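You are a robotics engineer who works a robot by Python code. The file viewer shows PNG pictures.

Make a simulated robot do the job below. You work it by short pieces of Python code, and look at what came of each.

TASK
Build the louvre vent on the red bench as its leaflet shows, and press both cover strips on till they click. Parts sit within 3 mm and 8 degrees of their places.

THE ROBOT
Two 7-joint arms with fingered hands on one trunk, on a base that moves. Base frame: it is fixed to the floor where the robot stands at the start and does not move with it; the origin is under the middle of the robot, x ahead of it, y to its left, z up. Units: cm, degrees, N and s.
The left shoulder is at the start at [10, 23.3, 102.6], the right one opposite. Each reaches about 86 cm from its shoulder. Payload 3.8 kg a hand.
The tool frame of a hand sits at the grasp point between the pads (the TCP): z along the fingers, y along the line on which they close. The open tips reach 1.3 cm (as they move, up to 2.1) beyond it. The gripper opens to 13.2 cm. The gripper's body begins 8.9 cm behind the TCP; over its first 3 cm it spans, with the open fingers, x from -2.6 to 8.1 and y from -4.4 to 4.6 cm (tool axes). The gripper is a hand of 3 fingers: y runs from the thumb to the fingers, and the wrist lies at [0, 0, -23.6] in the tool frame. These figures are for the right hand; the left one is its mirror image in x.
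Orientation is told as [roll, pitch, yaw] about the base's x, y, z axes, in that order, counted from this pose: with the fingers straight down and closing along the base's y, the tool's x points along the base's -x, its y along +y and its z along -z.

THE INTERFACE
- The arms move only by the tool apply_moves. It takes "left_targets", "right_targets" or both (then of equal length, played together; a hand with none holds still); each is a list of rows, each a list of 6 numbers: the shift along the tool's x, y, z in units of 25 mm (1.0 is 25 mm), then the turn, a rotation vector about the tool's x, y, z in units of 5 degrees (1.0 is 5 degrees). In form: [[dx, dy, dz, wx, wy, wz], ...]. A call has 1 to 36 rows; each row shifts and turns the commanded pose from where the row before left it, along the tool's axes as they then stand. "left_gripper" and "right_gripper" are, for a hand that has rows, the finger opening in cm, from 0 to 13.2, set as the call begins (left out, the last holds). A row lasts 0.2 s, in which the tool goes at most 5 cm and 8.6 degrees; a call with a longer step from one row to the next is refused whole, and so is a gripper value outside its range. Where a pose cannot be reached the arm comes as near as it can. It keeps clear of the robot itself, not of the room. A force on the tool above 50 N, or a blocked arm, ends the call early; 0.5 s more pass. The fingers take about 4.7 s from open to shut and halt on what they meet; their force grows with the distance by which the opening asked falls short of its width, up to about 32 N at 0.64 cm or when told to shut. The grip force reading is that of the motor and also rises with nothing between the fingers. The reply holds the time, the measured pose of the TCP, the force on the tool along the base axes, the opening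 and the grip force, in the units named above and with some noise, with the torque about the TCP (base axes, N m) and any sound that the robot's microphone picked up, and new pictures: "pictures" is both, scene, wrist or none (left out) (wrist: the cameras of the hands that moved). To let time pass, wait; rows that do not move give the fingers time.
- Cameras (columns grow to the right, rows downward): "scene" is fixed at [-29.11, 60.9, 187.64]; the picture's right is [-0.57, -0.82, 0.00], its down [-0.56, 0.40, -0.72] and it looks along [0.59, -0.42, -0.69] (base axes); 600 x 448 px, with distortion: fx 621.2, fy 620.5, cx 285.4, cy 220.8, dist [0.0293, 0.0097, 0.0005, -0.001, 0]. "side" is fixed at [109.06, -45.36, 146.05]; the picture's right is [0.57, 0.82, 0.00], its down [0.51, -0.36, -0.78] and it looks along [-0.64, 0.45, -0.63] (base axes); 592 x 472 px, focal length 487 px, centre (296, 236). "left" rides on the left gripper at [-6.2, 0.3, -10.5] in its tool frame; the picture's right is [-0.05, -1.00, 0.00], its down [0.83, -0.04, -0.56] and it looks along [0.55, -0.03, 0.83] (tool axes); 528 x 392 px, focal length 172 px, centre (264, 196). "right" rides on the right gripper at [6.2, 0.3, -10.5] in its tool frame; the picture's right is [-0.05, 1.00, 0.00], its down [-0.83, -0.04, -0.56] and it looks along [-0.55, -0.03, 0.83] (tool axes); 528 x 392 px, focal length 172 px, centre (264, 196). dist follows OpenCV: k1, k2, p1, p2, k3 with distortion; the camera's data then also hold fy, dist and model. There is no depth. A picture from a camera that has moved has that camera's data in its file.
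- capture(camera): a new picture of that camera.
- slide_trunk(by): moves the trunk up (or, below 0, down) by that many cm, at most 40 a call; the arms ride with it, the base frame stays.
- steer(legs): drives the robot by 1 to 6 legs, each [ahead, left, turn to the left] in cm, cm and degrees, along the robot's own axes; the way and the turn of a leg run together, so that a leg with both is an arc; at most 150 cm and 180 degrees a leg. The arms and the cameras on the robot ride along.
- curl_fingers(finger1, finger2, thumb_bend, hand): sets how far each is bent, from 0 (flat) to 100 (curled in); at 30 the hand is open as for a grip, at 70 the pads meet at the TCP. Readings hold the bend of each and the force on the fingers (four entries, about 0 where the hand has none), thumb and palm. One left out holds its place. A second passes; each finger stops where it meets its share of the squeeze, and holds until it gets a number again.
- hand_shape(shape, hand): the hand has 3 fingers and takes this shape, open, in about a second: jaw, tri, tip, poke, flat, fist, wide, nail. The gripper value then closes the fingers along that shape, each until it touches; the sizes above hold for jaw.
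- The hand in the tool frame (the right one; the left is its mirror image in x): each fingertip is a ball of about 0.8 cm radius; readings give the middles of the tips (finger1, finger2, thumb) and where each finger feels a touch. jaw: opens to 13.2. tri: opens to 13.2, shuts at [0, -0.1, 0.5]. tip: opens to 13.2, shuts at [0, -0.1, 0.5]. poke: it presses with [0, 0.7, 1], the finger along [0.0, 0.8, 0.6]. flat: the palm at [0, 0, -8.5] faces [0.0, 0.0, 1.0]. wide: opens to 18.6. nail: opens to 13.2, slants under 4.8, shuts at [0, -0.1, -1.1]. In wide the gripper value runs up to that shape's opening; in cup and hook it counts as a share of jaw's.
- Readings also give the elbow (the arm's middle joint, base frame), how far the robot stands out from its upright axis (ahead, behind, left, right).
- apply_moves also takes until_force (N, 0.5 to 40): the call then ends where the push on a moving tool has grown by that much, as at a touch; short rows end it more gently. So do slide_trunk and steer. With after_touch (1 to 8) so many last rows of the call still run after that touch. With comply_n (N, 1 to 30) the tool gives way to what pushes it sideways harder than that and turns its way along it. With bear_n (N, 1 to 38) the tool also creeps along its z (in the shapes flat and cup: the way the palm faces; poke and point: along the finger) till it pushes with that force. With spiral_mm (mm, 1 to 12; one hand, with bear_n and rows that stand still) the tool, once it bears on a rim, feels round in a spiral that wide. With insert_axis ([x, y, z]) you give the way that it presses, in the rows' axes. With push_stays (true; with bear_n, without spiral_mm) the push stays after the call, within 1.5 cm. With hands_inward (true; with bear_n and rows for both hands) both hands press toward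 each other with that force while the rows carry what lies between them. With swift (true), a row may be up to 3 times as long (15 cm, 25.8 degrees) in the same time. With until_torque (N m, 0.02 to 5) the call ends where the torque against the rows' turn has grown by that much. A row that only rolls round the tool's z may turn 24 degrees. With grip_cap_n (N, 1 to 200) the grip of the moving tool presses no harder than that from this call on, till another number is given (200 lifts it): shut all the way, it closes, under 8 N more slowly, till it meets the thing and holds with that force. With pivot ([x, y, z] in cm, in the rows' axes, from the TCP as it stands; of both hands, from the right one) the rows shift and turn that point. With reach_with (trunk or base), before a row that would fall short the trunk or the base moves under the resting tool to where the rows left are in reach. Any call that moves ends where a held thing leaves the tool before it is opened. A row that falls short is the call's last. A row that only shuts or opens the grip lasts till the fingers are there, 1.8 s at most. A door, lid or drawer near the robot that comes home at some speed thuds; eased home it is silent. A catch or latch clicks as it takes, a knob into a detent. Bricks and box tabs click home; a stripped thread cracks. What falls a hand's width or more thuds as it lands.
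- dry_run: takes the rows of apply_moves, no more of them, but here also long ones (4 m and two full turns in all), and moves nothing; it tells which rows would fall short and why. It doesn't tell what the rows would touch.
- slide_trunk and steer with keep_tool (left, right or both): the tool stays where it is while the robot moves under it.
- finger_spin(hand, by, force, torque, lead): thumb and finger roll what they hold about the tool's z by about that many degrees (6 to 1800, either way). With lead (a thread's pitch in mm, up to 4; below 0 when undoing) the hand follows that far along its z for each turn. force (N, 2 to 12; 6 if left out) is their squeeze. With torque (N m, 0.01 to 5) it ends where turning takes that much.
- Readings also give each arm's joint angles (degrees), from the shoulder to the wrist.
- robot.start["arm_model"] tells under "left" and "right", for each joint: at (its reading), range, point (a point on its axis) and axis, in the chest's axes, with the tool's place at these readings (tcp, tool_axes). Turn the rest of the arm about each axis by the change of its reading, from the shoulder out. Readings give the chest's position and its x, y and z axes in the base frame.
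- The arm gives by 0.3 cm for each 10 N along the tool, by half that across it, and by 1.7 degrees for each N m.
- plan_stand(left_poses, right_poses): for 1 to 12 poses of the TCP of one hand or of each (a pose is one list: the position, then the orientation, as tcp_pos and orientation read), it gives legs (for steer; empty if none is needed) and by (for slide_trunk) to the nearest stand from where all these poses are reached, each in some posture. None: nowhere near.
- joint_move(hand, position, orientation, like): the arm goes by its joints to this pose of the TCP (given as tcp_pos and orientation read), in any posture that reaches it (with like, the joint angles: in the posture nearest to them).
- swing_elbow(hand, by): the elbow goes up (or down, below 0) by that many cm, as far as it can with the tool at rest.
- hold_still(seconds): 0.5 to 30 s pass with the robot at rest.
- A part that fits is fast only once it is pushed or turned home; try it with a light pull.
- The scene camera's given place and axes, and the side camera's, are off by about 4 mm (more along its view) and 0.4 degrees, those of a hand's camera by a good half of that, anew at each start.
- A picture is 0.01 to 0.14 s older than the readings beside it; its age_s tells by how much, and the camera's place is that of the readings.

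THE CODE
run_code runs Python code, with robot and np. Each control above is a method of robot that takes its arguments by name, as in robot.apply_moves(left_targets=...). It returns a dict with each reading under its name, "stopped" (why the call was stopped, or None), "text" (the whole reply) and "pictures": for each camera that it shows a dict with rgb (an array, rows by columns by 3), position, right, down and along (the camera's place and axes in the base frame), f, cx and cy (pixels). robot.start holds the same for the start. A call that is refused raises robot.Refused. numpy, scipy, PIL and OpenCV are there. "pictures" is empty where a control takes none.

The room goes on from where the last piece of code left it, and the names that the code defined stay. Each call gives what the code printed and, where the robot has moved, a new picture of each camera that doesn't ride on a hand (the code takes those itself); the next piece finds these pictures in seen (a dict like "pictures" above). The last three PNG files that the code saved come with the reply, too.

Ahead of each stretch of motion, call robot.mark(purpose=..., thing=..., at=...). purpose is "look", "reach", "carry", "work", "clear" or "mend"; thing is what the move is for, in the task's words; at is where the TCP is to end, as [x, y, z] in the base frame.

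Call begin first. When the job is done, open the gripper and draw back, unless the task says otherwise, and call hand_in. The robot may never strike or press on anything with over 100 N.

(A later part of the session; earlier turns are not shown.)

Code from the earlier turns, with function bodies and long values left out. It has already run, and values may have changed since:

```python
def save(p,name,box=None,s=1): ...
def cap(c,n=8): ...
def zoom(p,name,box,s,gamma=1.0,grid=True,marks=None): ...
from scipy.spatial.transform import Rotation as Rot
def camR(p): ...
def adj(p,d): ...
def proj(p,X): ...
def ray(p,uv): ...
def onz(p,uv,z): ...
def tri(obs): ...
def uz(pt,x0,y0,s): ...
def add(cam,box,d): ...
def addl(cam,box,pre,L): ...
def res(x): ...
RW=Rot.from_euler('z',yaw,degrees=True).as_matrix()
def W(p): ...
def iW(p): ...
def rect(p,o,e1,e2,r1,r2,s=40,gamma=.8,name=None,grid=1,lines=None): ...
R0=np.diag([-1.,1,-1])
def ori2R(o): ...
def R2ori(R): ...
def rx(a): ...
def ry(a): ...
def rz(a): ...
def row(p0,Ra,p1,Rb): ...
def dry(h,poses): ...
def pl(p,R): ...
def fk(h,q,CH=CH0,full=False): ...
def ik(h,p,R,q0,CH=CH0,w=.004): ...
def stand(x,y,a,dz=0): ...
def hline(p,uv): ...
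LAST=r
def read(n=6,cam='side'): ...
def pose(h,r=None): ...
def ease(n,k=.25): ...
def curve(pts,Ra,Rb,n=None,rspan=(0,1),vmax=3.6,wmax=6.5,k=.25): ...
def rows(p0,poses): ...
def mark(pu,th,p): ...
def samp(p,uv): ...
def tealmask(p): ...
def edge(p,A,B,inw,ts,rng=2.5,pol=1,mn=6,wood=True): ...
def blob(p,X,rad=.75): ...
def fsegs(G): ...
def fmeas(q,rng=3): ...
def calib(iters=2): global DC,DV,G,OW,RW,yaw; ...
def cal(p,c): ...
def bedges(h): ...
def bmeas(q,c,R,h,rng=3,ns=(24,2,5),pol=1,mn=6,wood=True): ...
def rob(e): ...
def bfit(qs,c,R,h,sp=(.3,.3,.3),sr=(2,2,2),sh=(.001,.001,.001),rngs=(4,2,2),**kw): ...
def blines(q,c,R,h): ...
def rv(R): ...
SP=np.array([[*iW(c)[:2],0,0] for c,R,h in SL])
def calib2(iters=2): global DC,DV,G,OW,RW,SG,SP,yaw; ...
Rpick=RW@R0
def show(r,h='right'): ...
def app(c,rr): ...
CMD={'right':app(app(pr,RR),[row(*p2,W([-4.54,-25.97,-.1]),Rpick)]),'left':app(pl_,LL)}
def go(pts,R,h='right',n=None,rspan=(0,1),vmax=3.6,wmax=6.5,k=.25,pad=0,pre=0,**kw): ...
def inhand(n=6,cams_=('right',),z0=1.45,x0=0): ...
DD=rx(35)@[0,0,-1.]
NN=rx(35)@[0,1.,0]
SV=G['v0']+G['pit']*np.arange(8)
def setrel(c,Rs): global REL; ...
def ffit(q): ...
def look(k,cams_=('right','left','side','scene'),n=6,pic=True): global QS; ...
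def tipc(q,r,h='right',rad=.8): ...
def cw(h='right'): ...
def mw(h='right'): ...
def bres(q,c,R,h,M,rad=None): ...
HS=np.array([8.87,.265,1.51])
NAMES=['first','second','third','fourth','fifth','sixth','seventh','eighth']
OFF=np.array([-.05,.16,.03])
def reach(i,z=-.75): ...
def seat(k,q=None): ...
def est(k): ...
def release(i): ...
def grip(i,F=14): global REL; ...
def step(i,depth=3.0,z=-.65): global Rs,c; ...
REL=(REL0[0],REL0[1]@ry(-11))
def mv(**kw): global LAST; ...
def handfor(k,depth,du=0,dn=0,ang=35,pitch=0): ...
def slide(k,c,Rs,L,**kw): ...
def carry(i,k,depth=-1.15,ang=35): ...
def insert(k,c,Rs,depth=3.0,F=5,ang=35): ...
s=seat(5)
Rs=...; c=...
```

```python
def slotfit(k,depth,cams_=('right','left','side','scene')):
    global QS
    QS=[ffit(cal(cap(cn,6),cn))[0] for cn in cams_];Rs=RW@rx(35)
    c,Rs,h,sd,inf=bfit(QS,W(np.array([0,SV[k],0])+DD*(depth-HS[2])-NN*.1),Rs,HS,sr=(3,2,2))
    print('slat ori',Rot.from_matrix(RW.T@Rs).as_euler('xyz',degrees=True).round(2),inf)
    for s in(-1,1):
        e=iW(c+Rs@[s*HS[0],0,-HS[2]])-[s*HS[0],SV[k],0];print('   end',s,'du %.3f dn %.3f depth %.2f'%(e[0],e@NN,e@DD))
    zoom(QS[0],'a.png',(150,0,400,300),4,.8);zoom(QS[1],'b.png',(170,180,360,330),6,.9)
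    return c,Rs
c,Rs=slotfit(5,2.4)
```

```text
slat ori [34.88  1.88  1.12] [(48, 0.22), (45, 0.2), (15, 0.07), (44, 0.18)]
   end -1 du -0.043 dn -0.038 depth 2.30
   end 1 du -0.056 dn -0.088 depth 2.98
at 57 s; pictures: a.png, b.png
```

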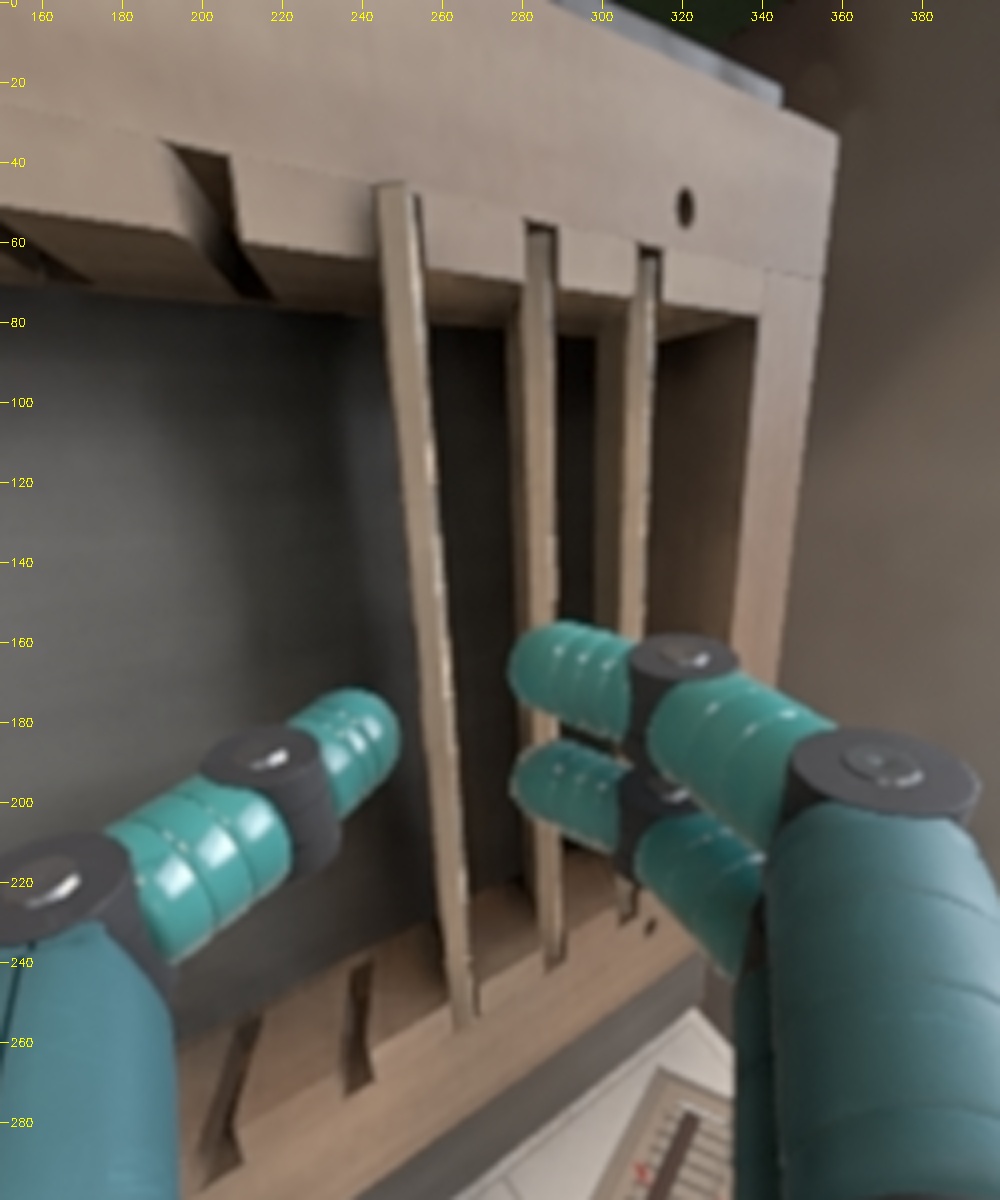

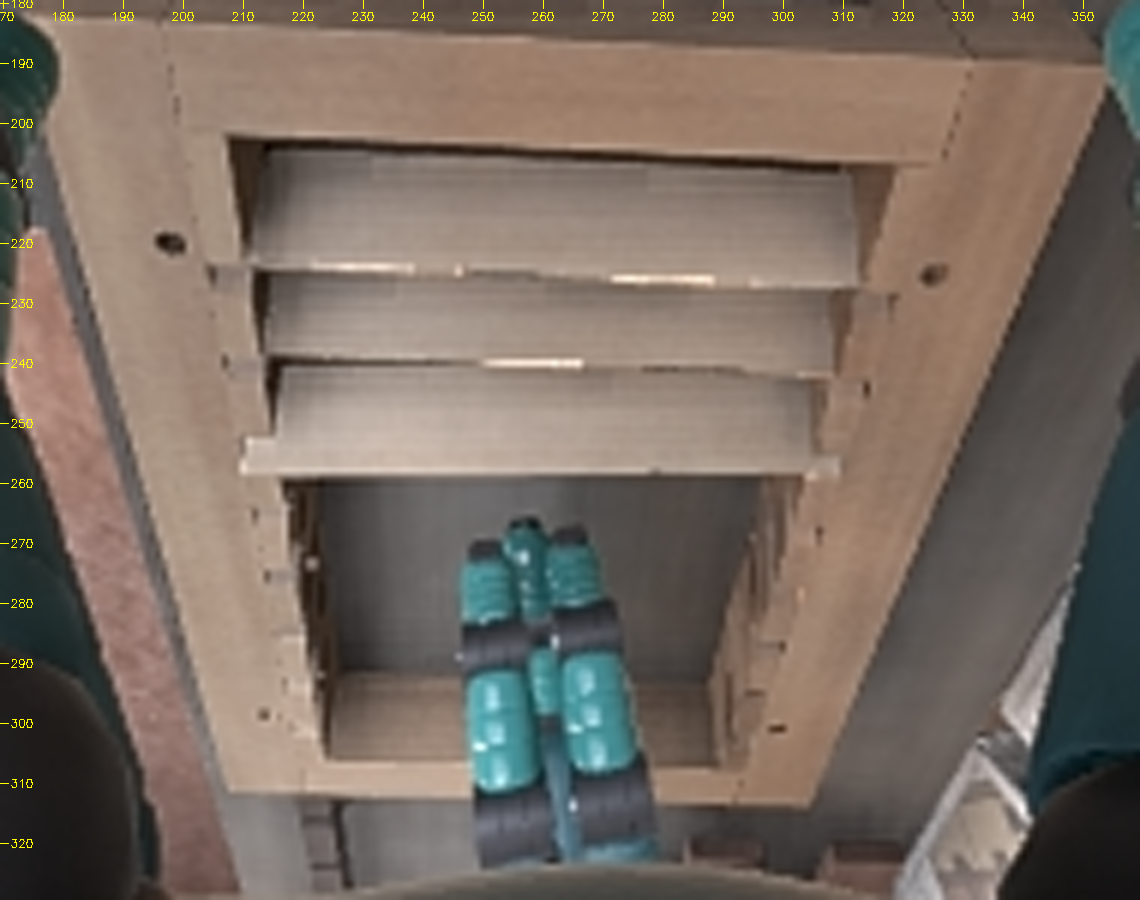

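```python
def pushpose(k,u,topdepth,R,dn=-.05):
    ft=np.mean(LAST['right_fingertips'][:2],0)
    return np.array([u,SV[k],0])+DD*(topdepth-.78)+NN*dn-RW.T@R@ft
Rp=RW@rx(22)@R0
a=pushpose(5,-5,-1.3,Rp);b=pushpose(5,-5,.5,Rp)
mark('mend','third slat',b);print(cw(),a,b)
go([a-DD*1.2,a],Rp,n=5,rspan=(0,.9))
r=go([b],Rp,n=6,k=.01,until_force=6)
print(seat(5));zoom(cap('right',4),'a.png',(100,0,428,300),2,.8);zoom(cap('left',4),'b.png',(170,180,360,330),4,.9)
```

```text
[-0.02267165  2.09886666  2.86148702] [-5.03        0.93665377  1.42175104] [-5.03        1.96909135 -0.05272264]
right t 58.5 W [-5.1   0.96  1.45] ori [22.   0.1 -0.1] F [-0.5 -0.2 -0.3] T [0.01 0.02 0.03] grip 2.04 0.1 [0.0, 0.0, 0.1, 0.0, 0.0, 0.0] stop None []
   cmd [-5.03  0.94  1.42] [22.  0.  0.]
right t 60.0 W [-5.08  2.04  0.05] ori [22.1 -0.1  0. ] F [ 0.1 -1.4  2.3] T [ 0.05 -0.04 -0.03] grip 2.11 0.0 [1.3, 1.5, 0.1, 0.1, 0.1, 0.1] stop None []
   cmd [-5.03  1.97 -0.05] [22.  0.  0.]
[None, 0.48]
at 60 s; pictures: scene, side, a.png, b.png
```

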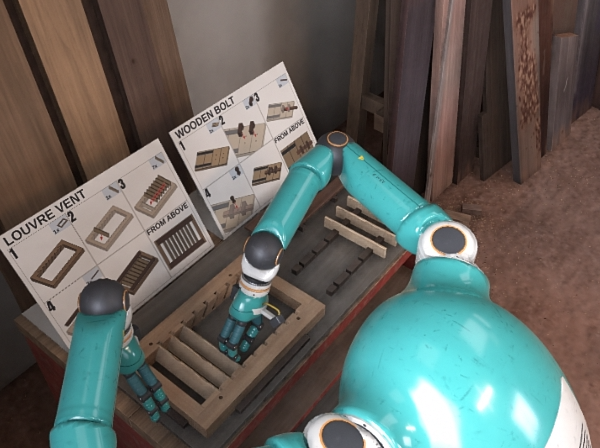

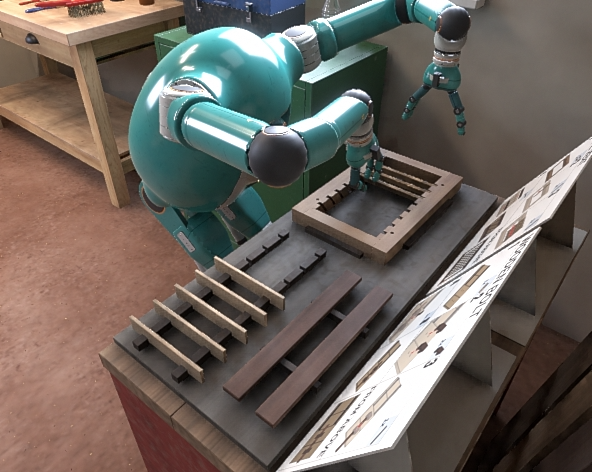

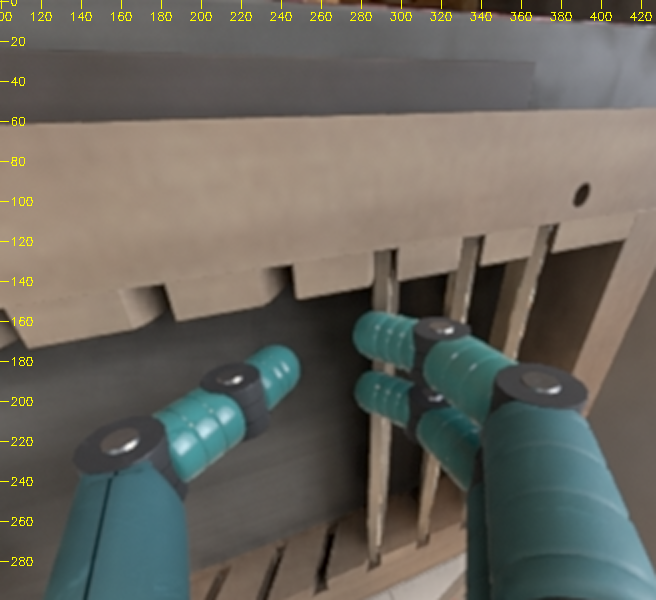

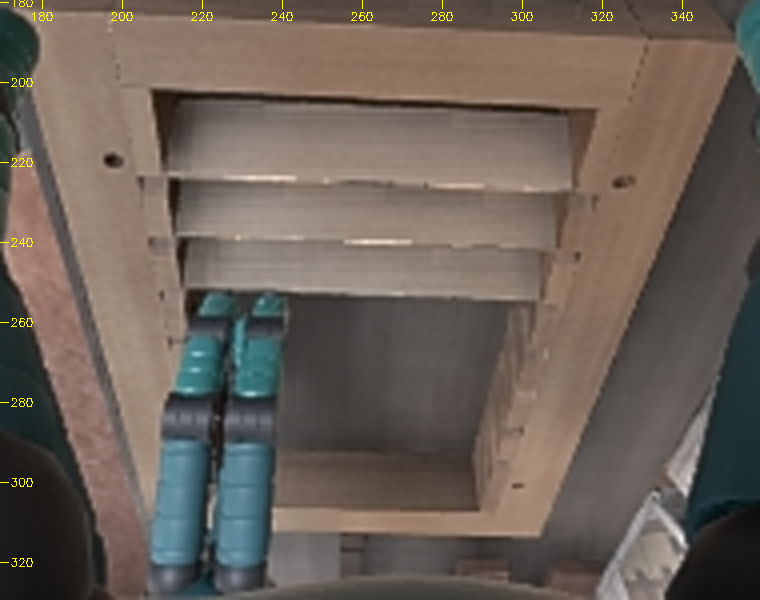

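```python
def reach(i,z=-.65,back=3):
    t=np.array([SP[i,0],SP[i,1]+.08,z]);mark('reach',NAMES[i]+' slat',t);t=t-OFF
    p=cw()
    return go([p-DD*back,[t[0],t[1],7],[t[0],t[1],2.5],t],Rpick,rspan=(0,.8),k=.3,pad=1)
r=reach(3,back=7);print([seat(k) for k in(7,6,5)])
grip(3);r=carry(3,4)
if not r['stopped']: c,Rs=look(4)
```

```text
right t 64.5 W [ -4.77 -41.07  -0.75] ori [-0.1  0.  -0.1] F [-0.3  0.3 -0.1] T [ 0.04 -0.    0.01] grip 1.97 0.0 [0.0, 0.0, 0.0, 0.1, 0.0, 0.1] stop None []
   cmd [ -4.49 -41.1   -0.68] [-0.  0. -0.]
[[0.44, 0.45], [0.5, 0.6], [0.48, 0.45]]
right t 66.3 W [ -4.76 -41.04  -0.75] ori [-0.1  0.  -0.1] F [-0.4  1.9  0.3] T [-0.01  0.01  0.  ] grip 0.08 13.6 [7.4, 7.3, 0.0, 0.0, 13.0, 0.1] stop None []
   cmd [ -4.49 -41.1   -0.68] [-0.  0. -0.]
slat W [ -4.52 -41.16  -1.41] [ 0.3  -0.56  0.  ] in hand [-0.24 -0.11  0.66] [ 0.4  -0.56  0.06] sd [0.03 0.01 0.03 0.21 0.21 0.04] [(51, 0.16), (18, 0.33), (39, 0.15)]
right t 70.6 W [-0.29 -1.37  2.67] ori [37.9 -0.9 -0.8] F [ 0.   0.  -0.1] T [ 0.04 -0.01  0.01] grip 0.08 14.0 [6.8, 6.8, 0.0, 0.1, 13.7, 0.0] stop None []
   cmd [-0.07 -1.35  2.69] [37.8 -1.1 -0.9]
   right [-0.02  0.05 -0.05  0.13  0.05 -0.07] 90
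   left [-0.04  0.04  0.05 -0.   -0.05 -0.03] 125
slat ori [35.55 -1.18 -0.56] in hand [-0.22 -0.03  0.7 ] [-2.35 -0.1   0.32] sd [0.02 0.01 0.01 0.51 0.1  0.06] [(38, 0.2), (55, 0.15), (19, 0.09), (45, 0.14)]
   end -1 du -0.022 dn -0.113 depth -0.92
   end 1 du -0.027 dn -0.046 depth -1.32
at 71 s; pictures: scene, side, a.png, b.png
```

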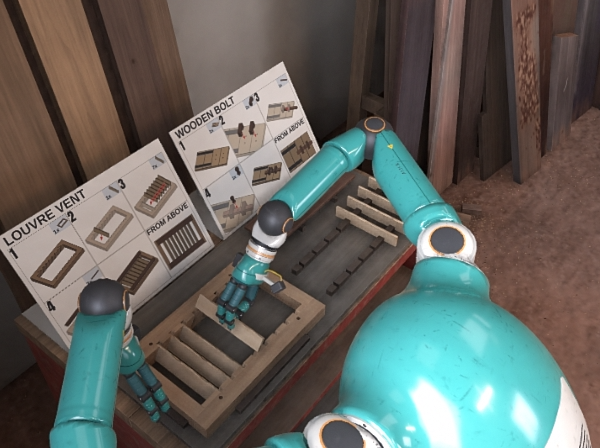

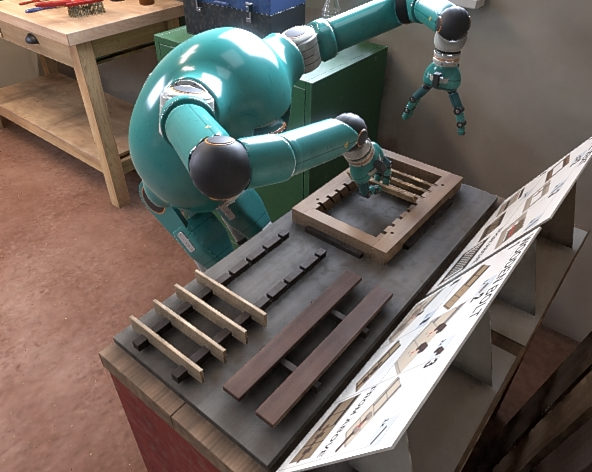

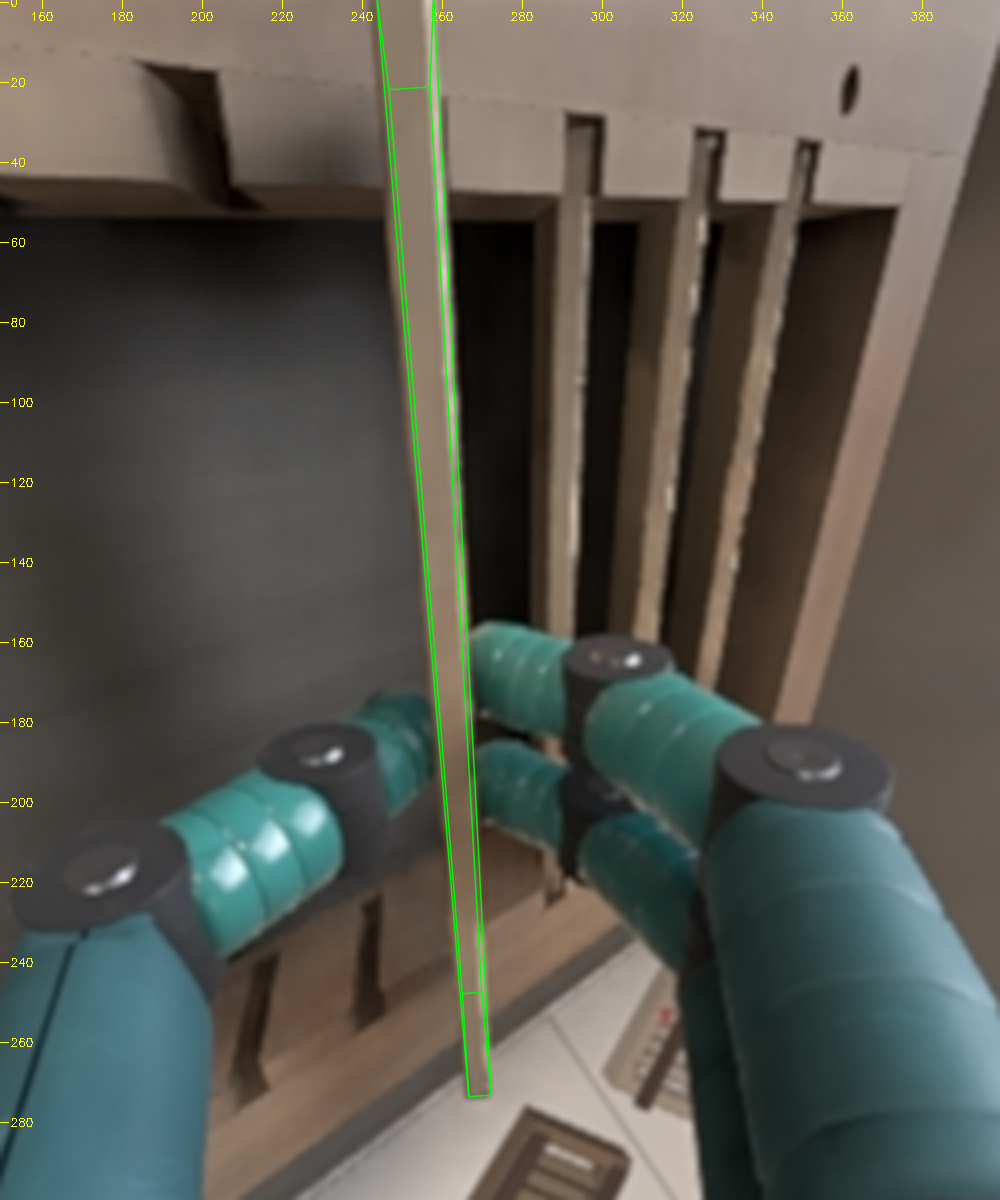

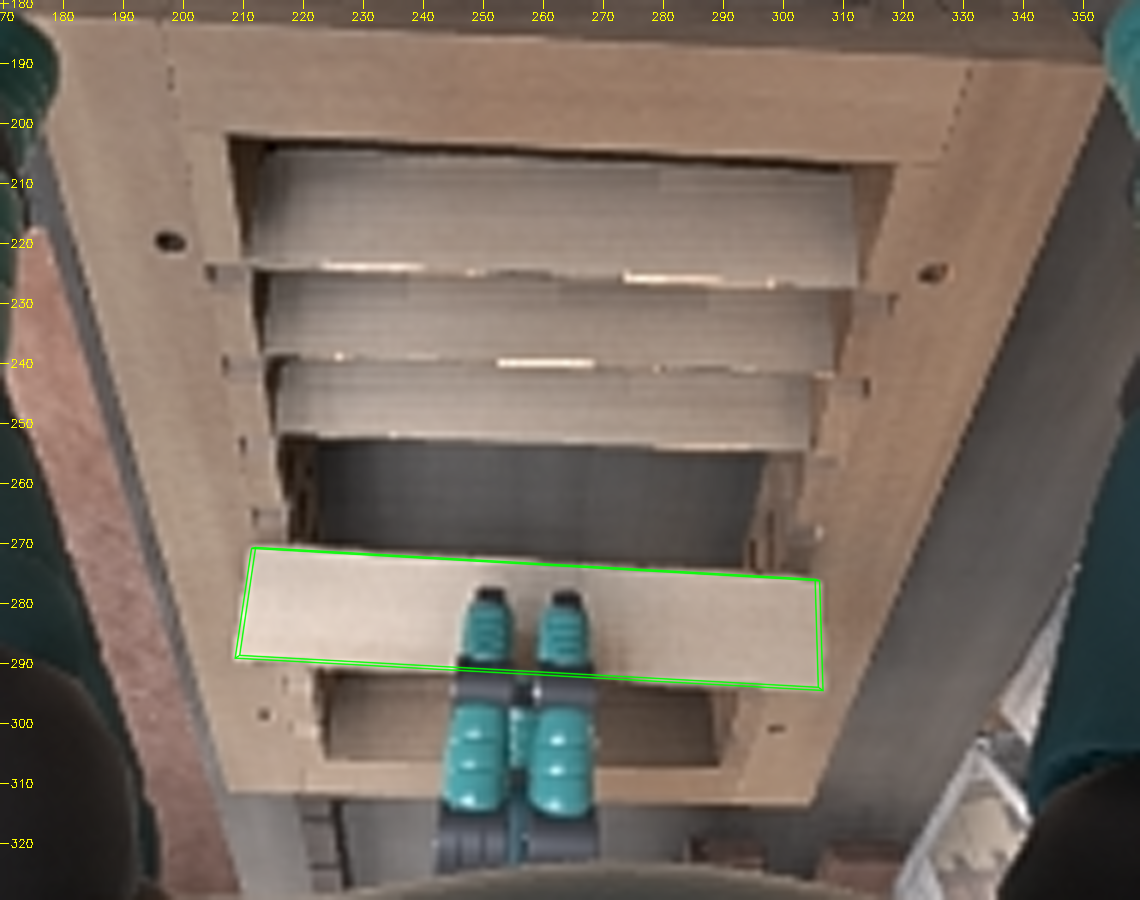

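```python
def enter(k,c,Rs,ang=35):
    return slide(k,c,Rs,[(-.85,.12,.04,ang,-1.7),(-.5,.1,.02,ang,-1.7),(-.22,.08,0,ang,-1.7),(-.12,.06,0,ang,-1.7)])
def ends(k,c,Rs):
    out=[]
    for s in(-1,1):
        e=iW(c+Rs@[s*HS[0],0,-HS[2]])-[s*HS[0],SV[k],0];out.append([e[0],e@NN,e@DD])
    return np.array(out)
def home(k,c,Rs,depth=3.2,ang=35,F=5):
    d0=ends(k,c,Rs)[:,2].mean()
    L=[(d0+.05,-.04,0,ang,-1.6),(d0+.3,-.05,-.02,ang,-1.1),(.55,-.04,-.02,ang,-.4),(1.0,-.02,0,ang,0)]
    L+=[(d,0,0,ang,0) for d in np.linspace(1,depth,int(np.ceil((depth-1)/.5))+1)[1:]]
    return slide(k,c,Rs,L,until_force=F)
enter(4,c,Rs);c,Rs=look(4);E=ends(4,c,Rs)
if abs(E[:,:2]).max()<.3 and E[0,2]>E[1,2]+.2:
    r=home(4,c,Rs);est(4);print(seat(4))
    zoom(cap('right',4),'a.png',(100,0,428,300),2,.8);zoom(cap('left',4),'b.png',(170,180,360,330),4,.9)
```

```text
right t 71.7 W [-0.06 -0.76  1.92] ori [37.6 -1.3 -1.3] F [-0.4  0.3  0.2] T [ 0.02 -0.02  0.  ] grip 0.08 14.0 [6.8, 6.8, 0.0, 0.0, 13.6, 0.1] stop None []
   cmd [-0.   -0.69  1.93] [37.3 -1.3 -1.3]
   right [ 0.02 -0.02 -0.05  0.07  0.01  0.01] 87
   left [-0.05  0.04  0.05 -0.01 -0.05 -0.03] 125
slat ori [35.4  -1.34 -1.12] in hand [-0.17 -0.07  0.7 ] [-2.2   0.05  0.13] sd [0.02 0.01 0.01 0.56 0.1  0.06] [(38, 0.23), (55, 0.13), (19, 0.15), (45, 0.15)]
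   end -1 du 0.176 dn -0.033 depth 0.12
   end 1 du 0.167 dn -0.079 depth -0.42
right t 74.0 W [-0.    1.27 -0.69] ori [36.9 -0.1 -0.4] F [-0.9 -3.6 -1.2] T [-0.    0.02  0.  ] grip 0.08 13.9 [6.5, 6.5, 0.0, 0.0, 16.3, 0.0] stop None []
   cmd [-0.11  1.28 -0.77] [36.9  0.  -0.2]
   kin end -1 du 0.173 dn 0.095 depth 3.19
   kin end 1 du 0.173 dn 0.064 depth 3.11
[0.01, -0.01]
at 75 s; pictures: scene, side, a.png, b.png
```

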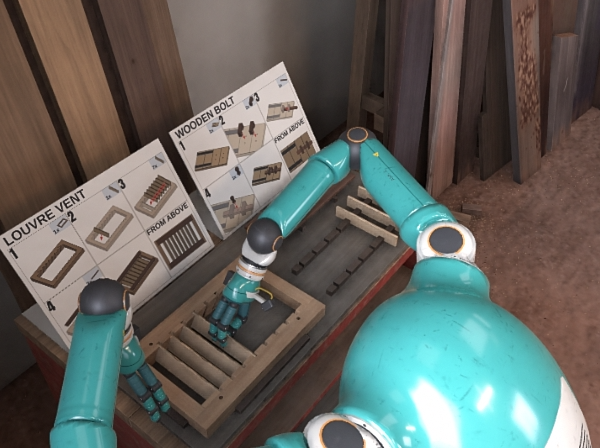

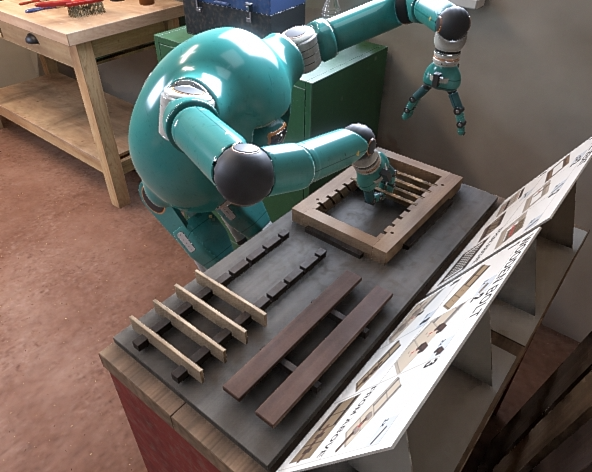

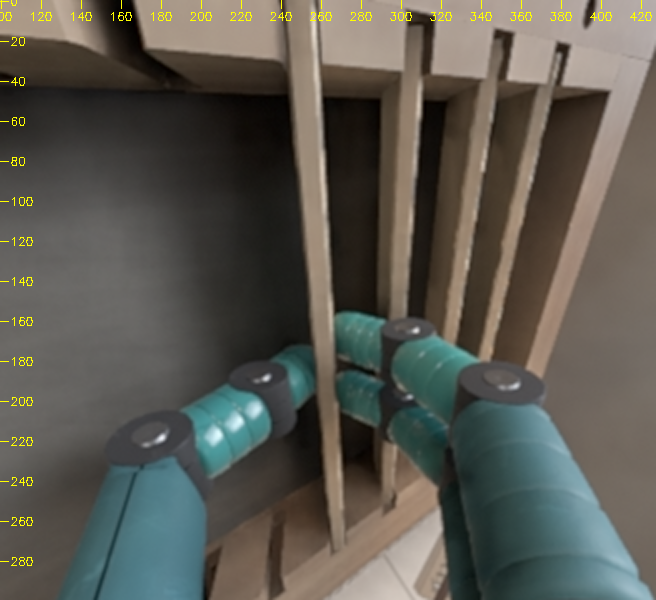

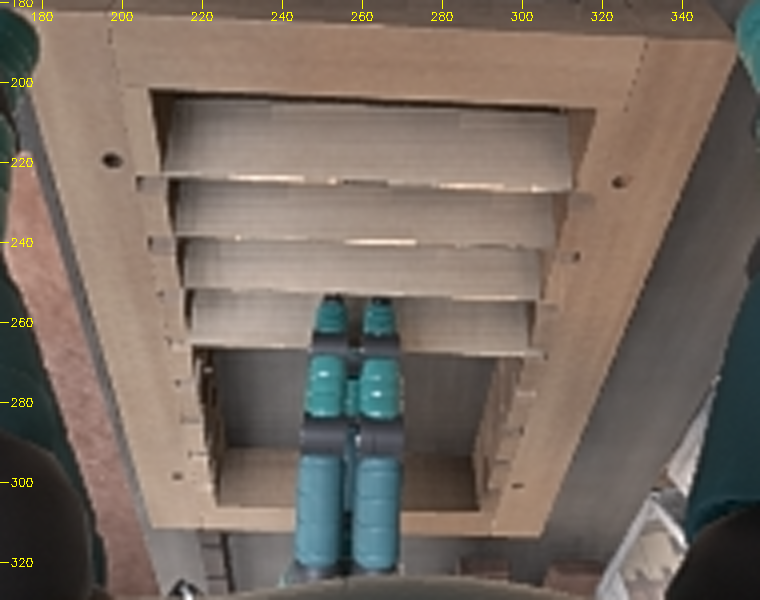

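```python
def pics():
    zoom(cap('right',4),'a.png',(100,0,428,300),2,.8);zoom(cap('left',4),'b.png',(170,180,360,330),4,.9)
def nxt(i,z=-.65,ang=35):
    global c,Rs
    k=7-i
    release(i);s=seat(k);print(s)
    if None in s or min(s)<.3:
        print('CHECK seat');pics();return
    r=reach(i+1,z)
    if r['stopped']:return
    grip(i+1);r=carry(i+1,k-1,ang=ang)
    if not r['stopped']: c,Rs=look(k-1)
nxt(3)
```

```text
right t 77.4 W [-0.16 -0.88  2.77] ori [37.  -0.2 -0.4] F [-0.1 -0.8  0.1] T [-0.02  0.01  0.  ] grip 2.05 0.3 [0.0, 0.0, 0.0, 0.1, 0.0, 0.0] stop None []
   cmd [-0.11 -1.12  2.67] [36.9  0.  -0.2]
[0.44, 0.49]
right t 81.9 W [ -4.43 -45.85  -0.75] ori [ 0.1 -0.1 -0.2] F [ 0.2  0.5 -0.3] T [ 0.04 -0.01  0.  ] grip 2.05 0.0 [0.0, 0.0, 0.0, 0.1, 0.1, 0.1] stop None []
   cmd [ -4.5  -46.1   -0.68] [-0.  0.  0.]
right t 83.2 W [ -4.52 -45.92  -0.84] ori [ 0.2 -0.1 -0.3] F [ 0.7  0.9 -0.1] T [ 0.02 -0.03  0.  ] grip 0.18 13.9 [5.8, 5.3, 0.0, 0.0, 10.0, 0.1] stop None []
   cmd [ -4.5  -46.27  -0.68] [-0.  0.  0.]
slat W [ -4.54 -46.13  -1.42] [ 0.96 -0.27  0.11] in hand [ 0.01 -0.22  0.57] [ 0.76 -0.16  0.36] sd [0.03 0.01 0.02 0.2  0.22 0.05] [(47, 0.18), (15, 0.09), (38, 0.14)]
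right t 87.5 W [ 0.05 -4.56  2.74] ori [37.9 -1.2 -1.7] F [-0.2  0.1 -0.5] T [0.   0.05 0.02] grip 0.25 13.8 [6.8, 6.6, 0.1, 0.0, 13.5, 0.1] stop None []
   cmd [ 0.17 -4.62  2.69] [37.8 -1.1 -1.6]
   right [-0.11  0.05 -0.03  0.08 -0.02 -0.09] 105
   left [-0.01  0.05  0.07 -0.01 -0.05  0.01] 124
slat ori [35.24 -1.47 -1.3 ] in hand [ 0.09 -0.09  0.54] [-2.65 -0.    0.45] sd [0.02 0.01 0.01 0.52 0.11 0.06] [(37, 0.22), (56, 0.19), (20, 0.18), (46, 0.18)]
   end -1 du 0.028 dn 0.094 depth -0.90
   end 1 du 0.017 dn 0.026 depth -1.51
at 88 s; pictures: scene, side, a.png, b.png
```

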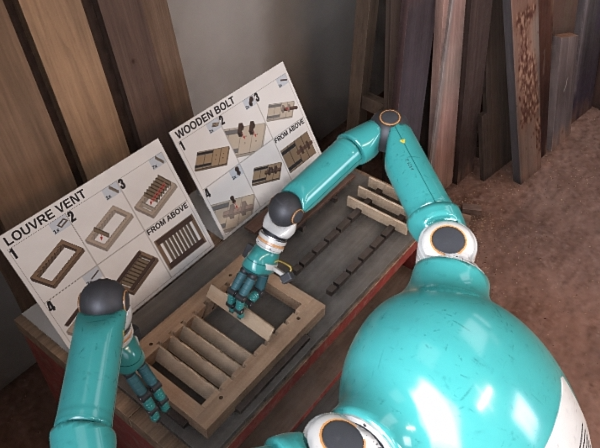

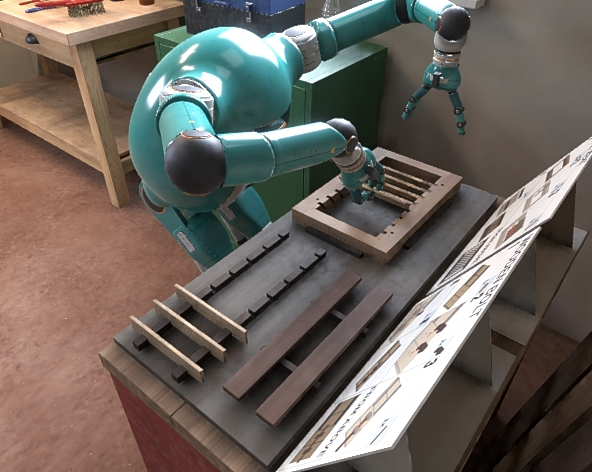

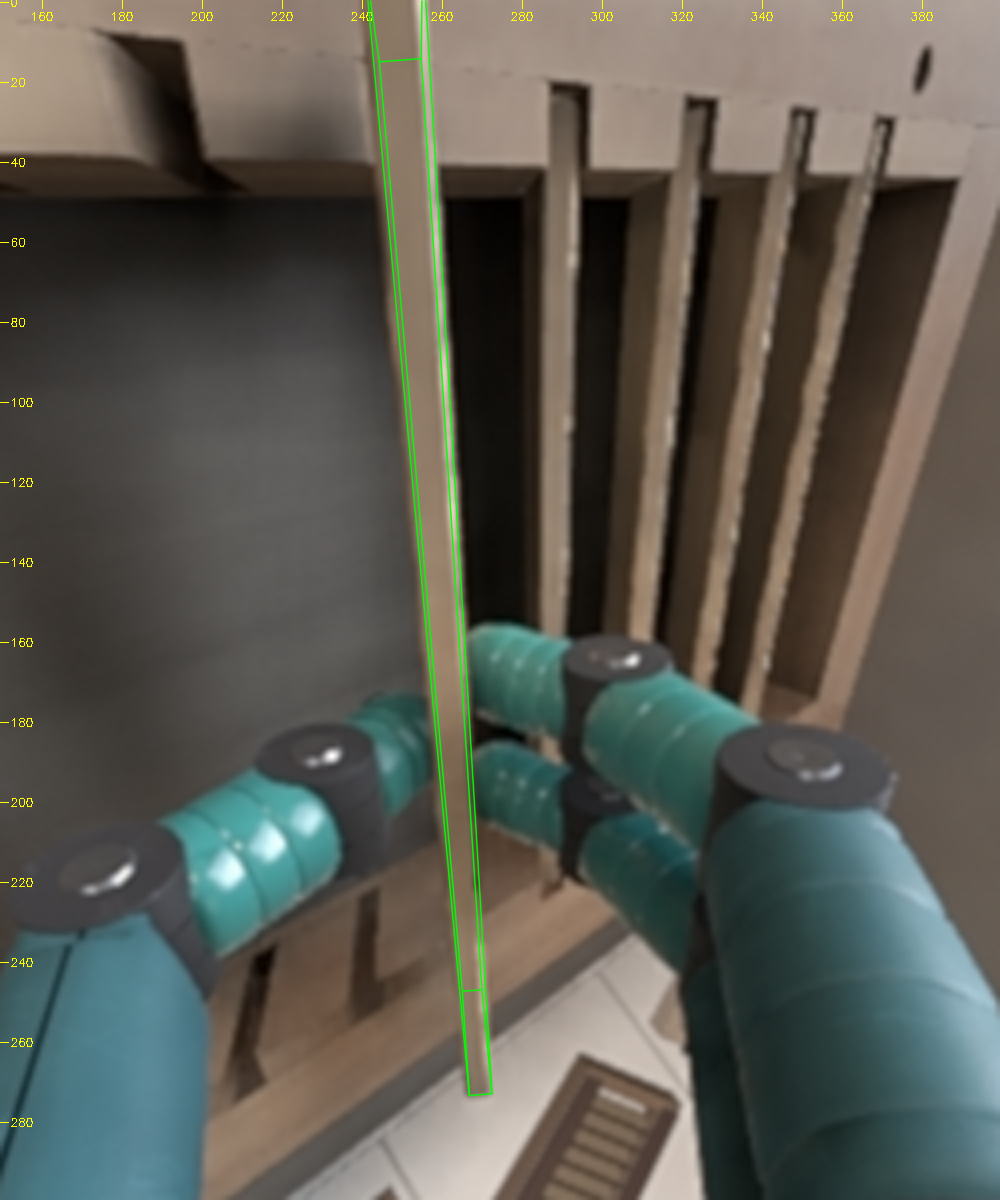

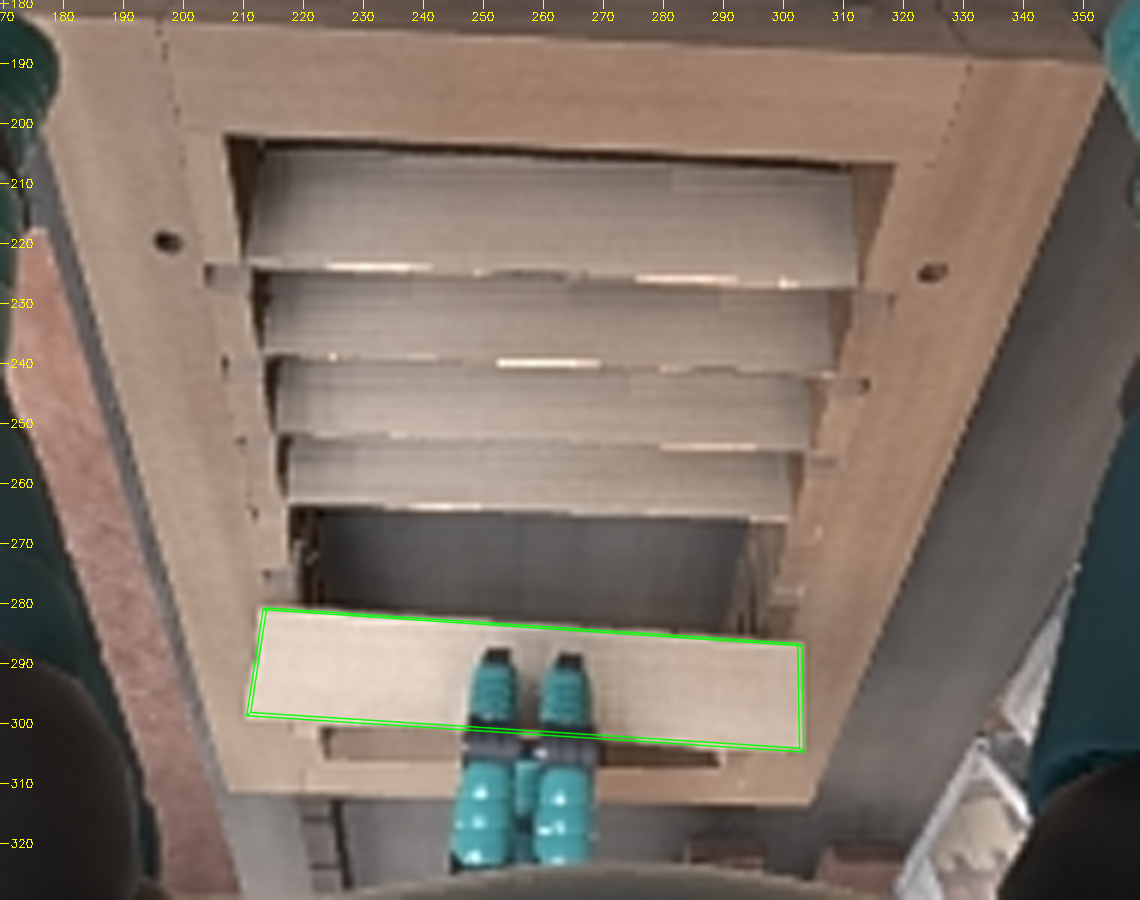

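```python
def put(k,depth=3.2,ang=35):
    global c,Rs
    enter(k,c,Rs,ang);c,Rs=look(k);E=ends(k,c,Rs)
    if abs(E[:,:2]).max()<.3 and E[0,2]>E[1,2]+.2:
        r=home(k,c,Rs,depth,ang);est(k);print(seat(k));pics()
put(3)
```

```text
right t 88.9 W [ 0.15 -3.81  1.81] ori [37.9 -1.3 -1.1] F [ 0.2  0.3 -0.9] T [ 0.   -0.03  0.01] grip 0.25 13.7 [6.8, 6.6, 0.0, 0.0, 13.6, 0.0] stop None []
   cmd [ 0.22 -4.04  1.77] [37.6 -1.  -1.3]
   right [-0.07  0.11 -0.05  0.12 -0.02 -0.08] 103
   left [-0.02  0.05  0.07 -0.01 -0.06  0.02] 124
slat ori [37.21 -1.41 -0.85] in hand [ 0.11 -0.13  0.53] [-0.69  0.04  0.23] sd [0.03 0.01 0.01 0.21 0.11 0.05] [(45, 0.2), (55, 0.16), (22, 0.55), (47, 0.28)]
   end -1 du 0.105 dn 0.134 depth 0.23
   end 1 du 0.097 dn 0.170 depth -0.28
right t 91.2 W [ 0.01 -1.99 -0.88] ori [35.4  0.4 -0.6] F [-0.3 -0.1  0.2] T [ 0.01 -0.01 -0.02] grip 0.2 13.7 [6.9, 6.5, 0.0, 0.0, 13.4, 0.0] stop None []
   cmd [ 0.18 -2.25 -0.92] [35.4  0.4 -0.5]
   kin end -1 du -0.105 dn 0.085 depth 3.21
   kin end 1 du -0.106 dn -0.055 depth 3.23
[-0.0, 0.11]
at 91 s; pictures: scene, side, a.png, b.png
```

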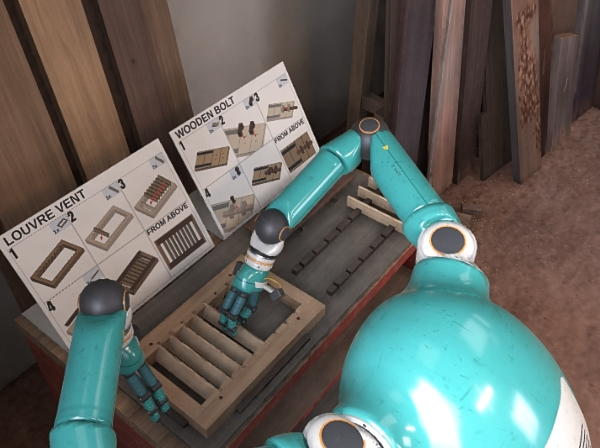

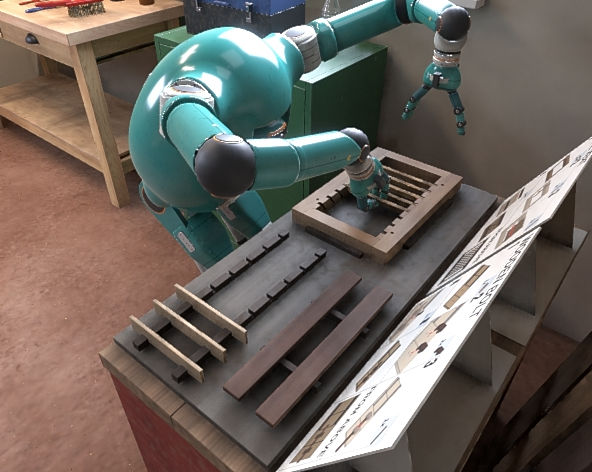

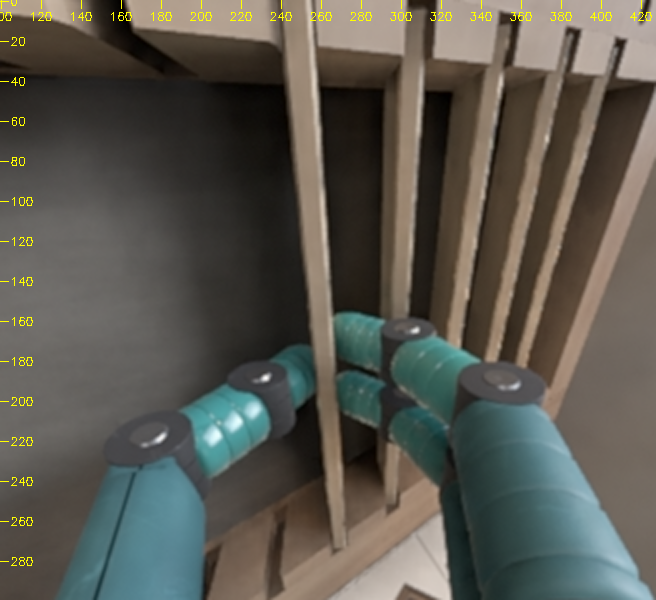

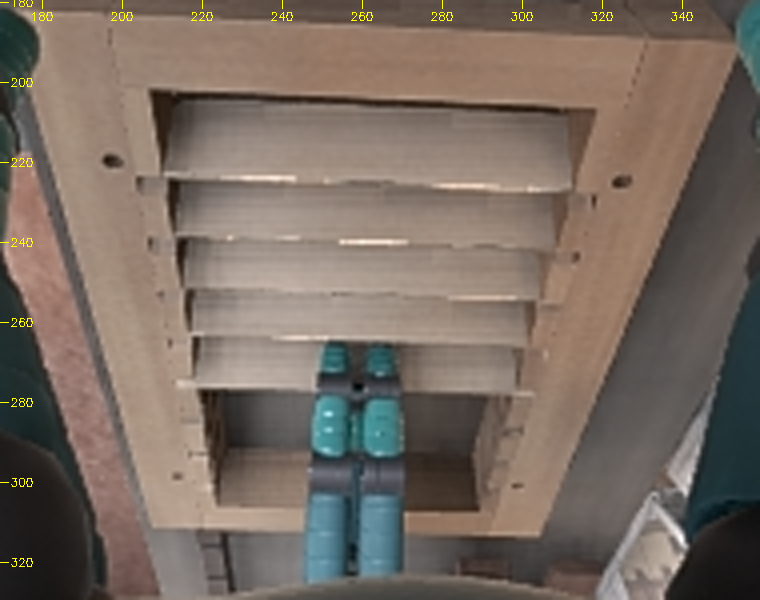

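```python
qc=cal(cap('right',6),'right');pc_=pose('right')
nxt(4)
def tp(uv,x,q=qc,pp=pc_):
    p,R=pp;o=R.T@(q['position']-p);d=R.T@ray(q,uv);return (o+d*(x-o[0])/d[0])[1:]
for nm,uv,uv2,x in [('mid closed',(229,189),(214.5,189),.8),('kn closed',(166,219),(143,221),1.1),('mid open',(215.5,189),(200,190),.8),('kn open',(160,222),(136,225),1.1)]:
    a=tp(uv,x);print(nm,a.round(2),np.linalg.norm(tp(uv2,x)-a).round(2))
zoom(qc,'c.png',(100,140,300,360),5,.8)
```

```text
right t 93.7 W [ 0.09 -4.39  2.82] ori [35.4  0.4 -0.6] F [-0.6 -0.5  0.7] T [0.01 0.02 0.02] grip 1.84 0.0 [0.1, 0.0, 0.0, 0.1, 0.0, 0.0] stop None []
   cmd [ 0.18 -4.66  2.52] [35.4  0.4 -0.5]
[0.45, 0.48]
right t 98.4 W [ -4.54 -51.01  -0.72] ori [ 0.1  0.  -0.1] F [-0.6  1.4  0.2] T [ 0.02 -0.03  0.03] grip 1.86 0.1 [0.0, 0.0, 0.0, 0.0, 0.0, 0.0] stop None []
   cmd [ -4.46 -51.1   -0.68] [-0.  0. -0.]
right t 100.2 W [ -4.55 -51.01  -0.7 ] ori [ 0.1  0.  -0.1] F [-0.1 -1.1 -0.2] T [ 0.    0.01 -0.01] grip 0.06 14.3 [7.6, 6.1, 0.1, 0.0, 13.4, 0.0] stop None []
   cmd [ -4.46 -51.1   -0.68] [-0.  0. -0.]
slat W [ -4.55 -50.98  -1.34] [ 0.72 -0.44  0.04] in hand [-0.    0.03  0.64] [ 0.62 -0.44  0.1 ] sd [0.03 0.01 0.03 0.23 0.23 0.05] [(48, 0.18), (22, 0.91), (36, 0.27)]
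right t 104.7 W [ 0.08 -8.04  2.7 ] ori [38.  -1.1 -1.1] F [-0.9  0.7 -0.7] T [-0.02 -0.01  0.02] grip 0.06 14.1 [7.2, 6.5, 0.1, 0.0, 13.7, 0.0] stop None []
   cmd [ 0.11 -8.31  2.64] [37.8 -1.2 -1. ]
   right [-0.02 -0.13 -0.02  0.02 -0.01 -0.02] 120
   left [-0.02  0.04  0.07 -0.04 -0.04  0.02] 118
slat ori [34.33 -1.72 -0.53] in hand [ 0.08 -0.11  0.53] [-3.66 -0.19  0.79] sd [0.03 0.01 0.01 0.25 0.12 0.06] [(41, 0.38), (52, 0.21), (15, 0.11), (47, 0.11)]
   end -1 du 0.066 dn -0.160 depth -0.96
   end 1 du 0.057 dn 0.010 depth -1.49
mid closed [-2.01 -1.61] 0.9
kn closed [-4.37 -4.48] 1.03
mid open [-2.85 -1.53] 0.94
kn open [-4.55 -4.66] 1.02
at 105 s; pictures: scene, side, a.png, b.png, c.png
```

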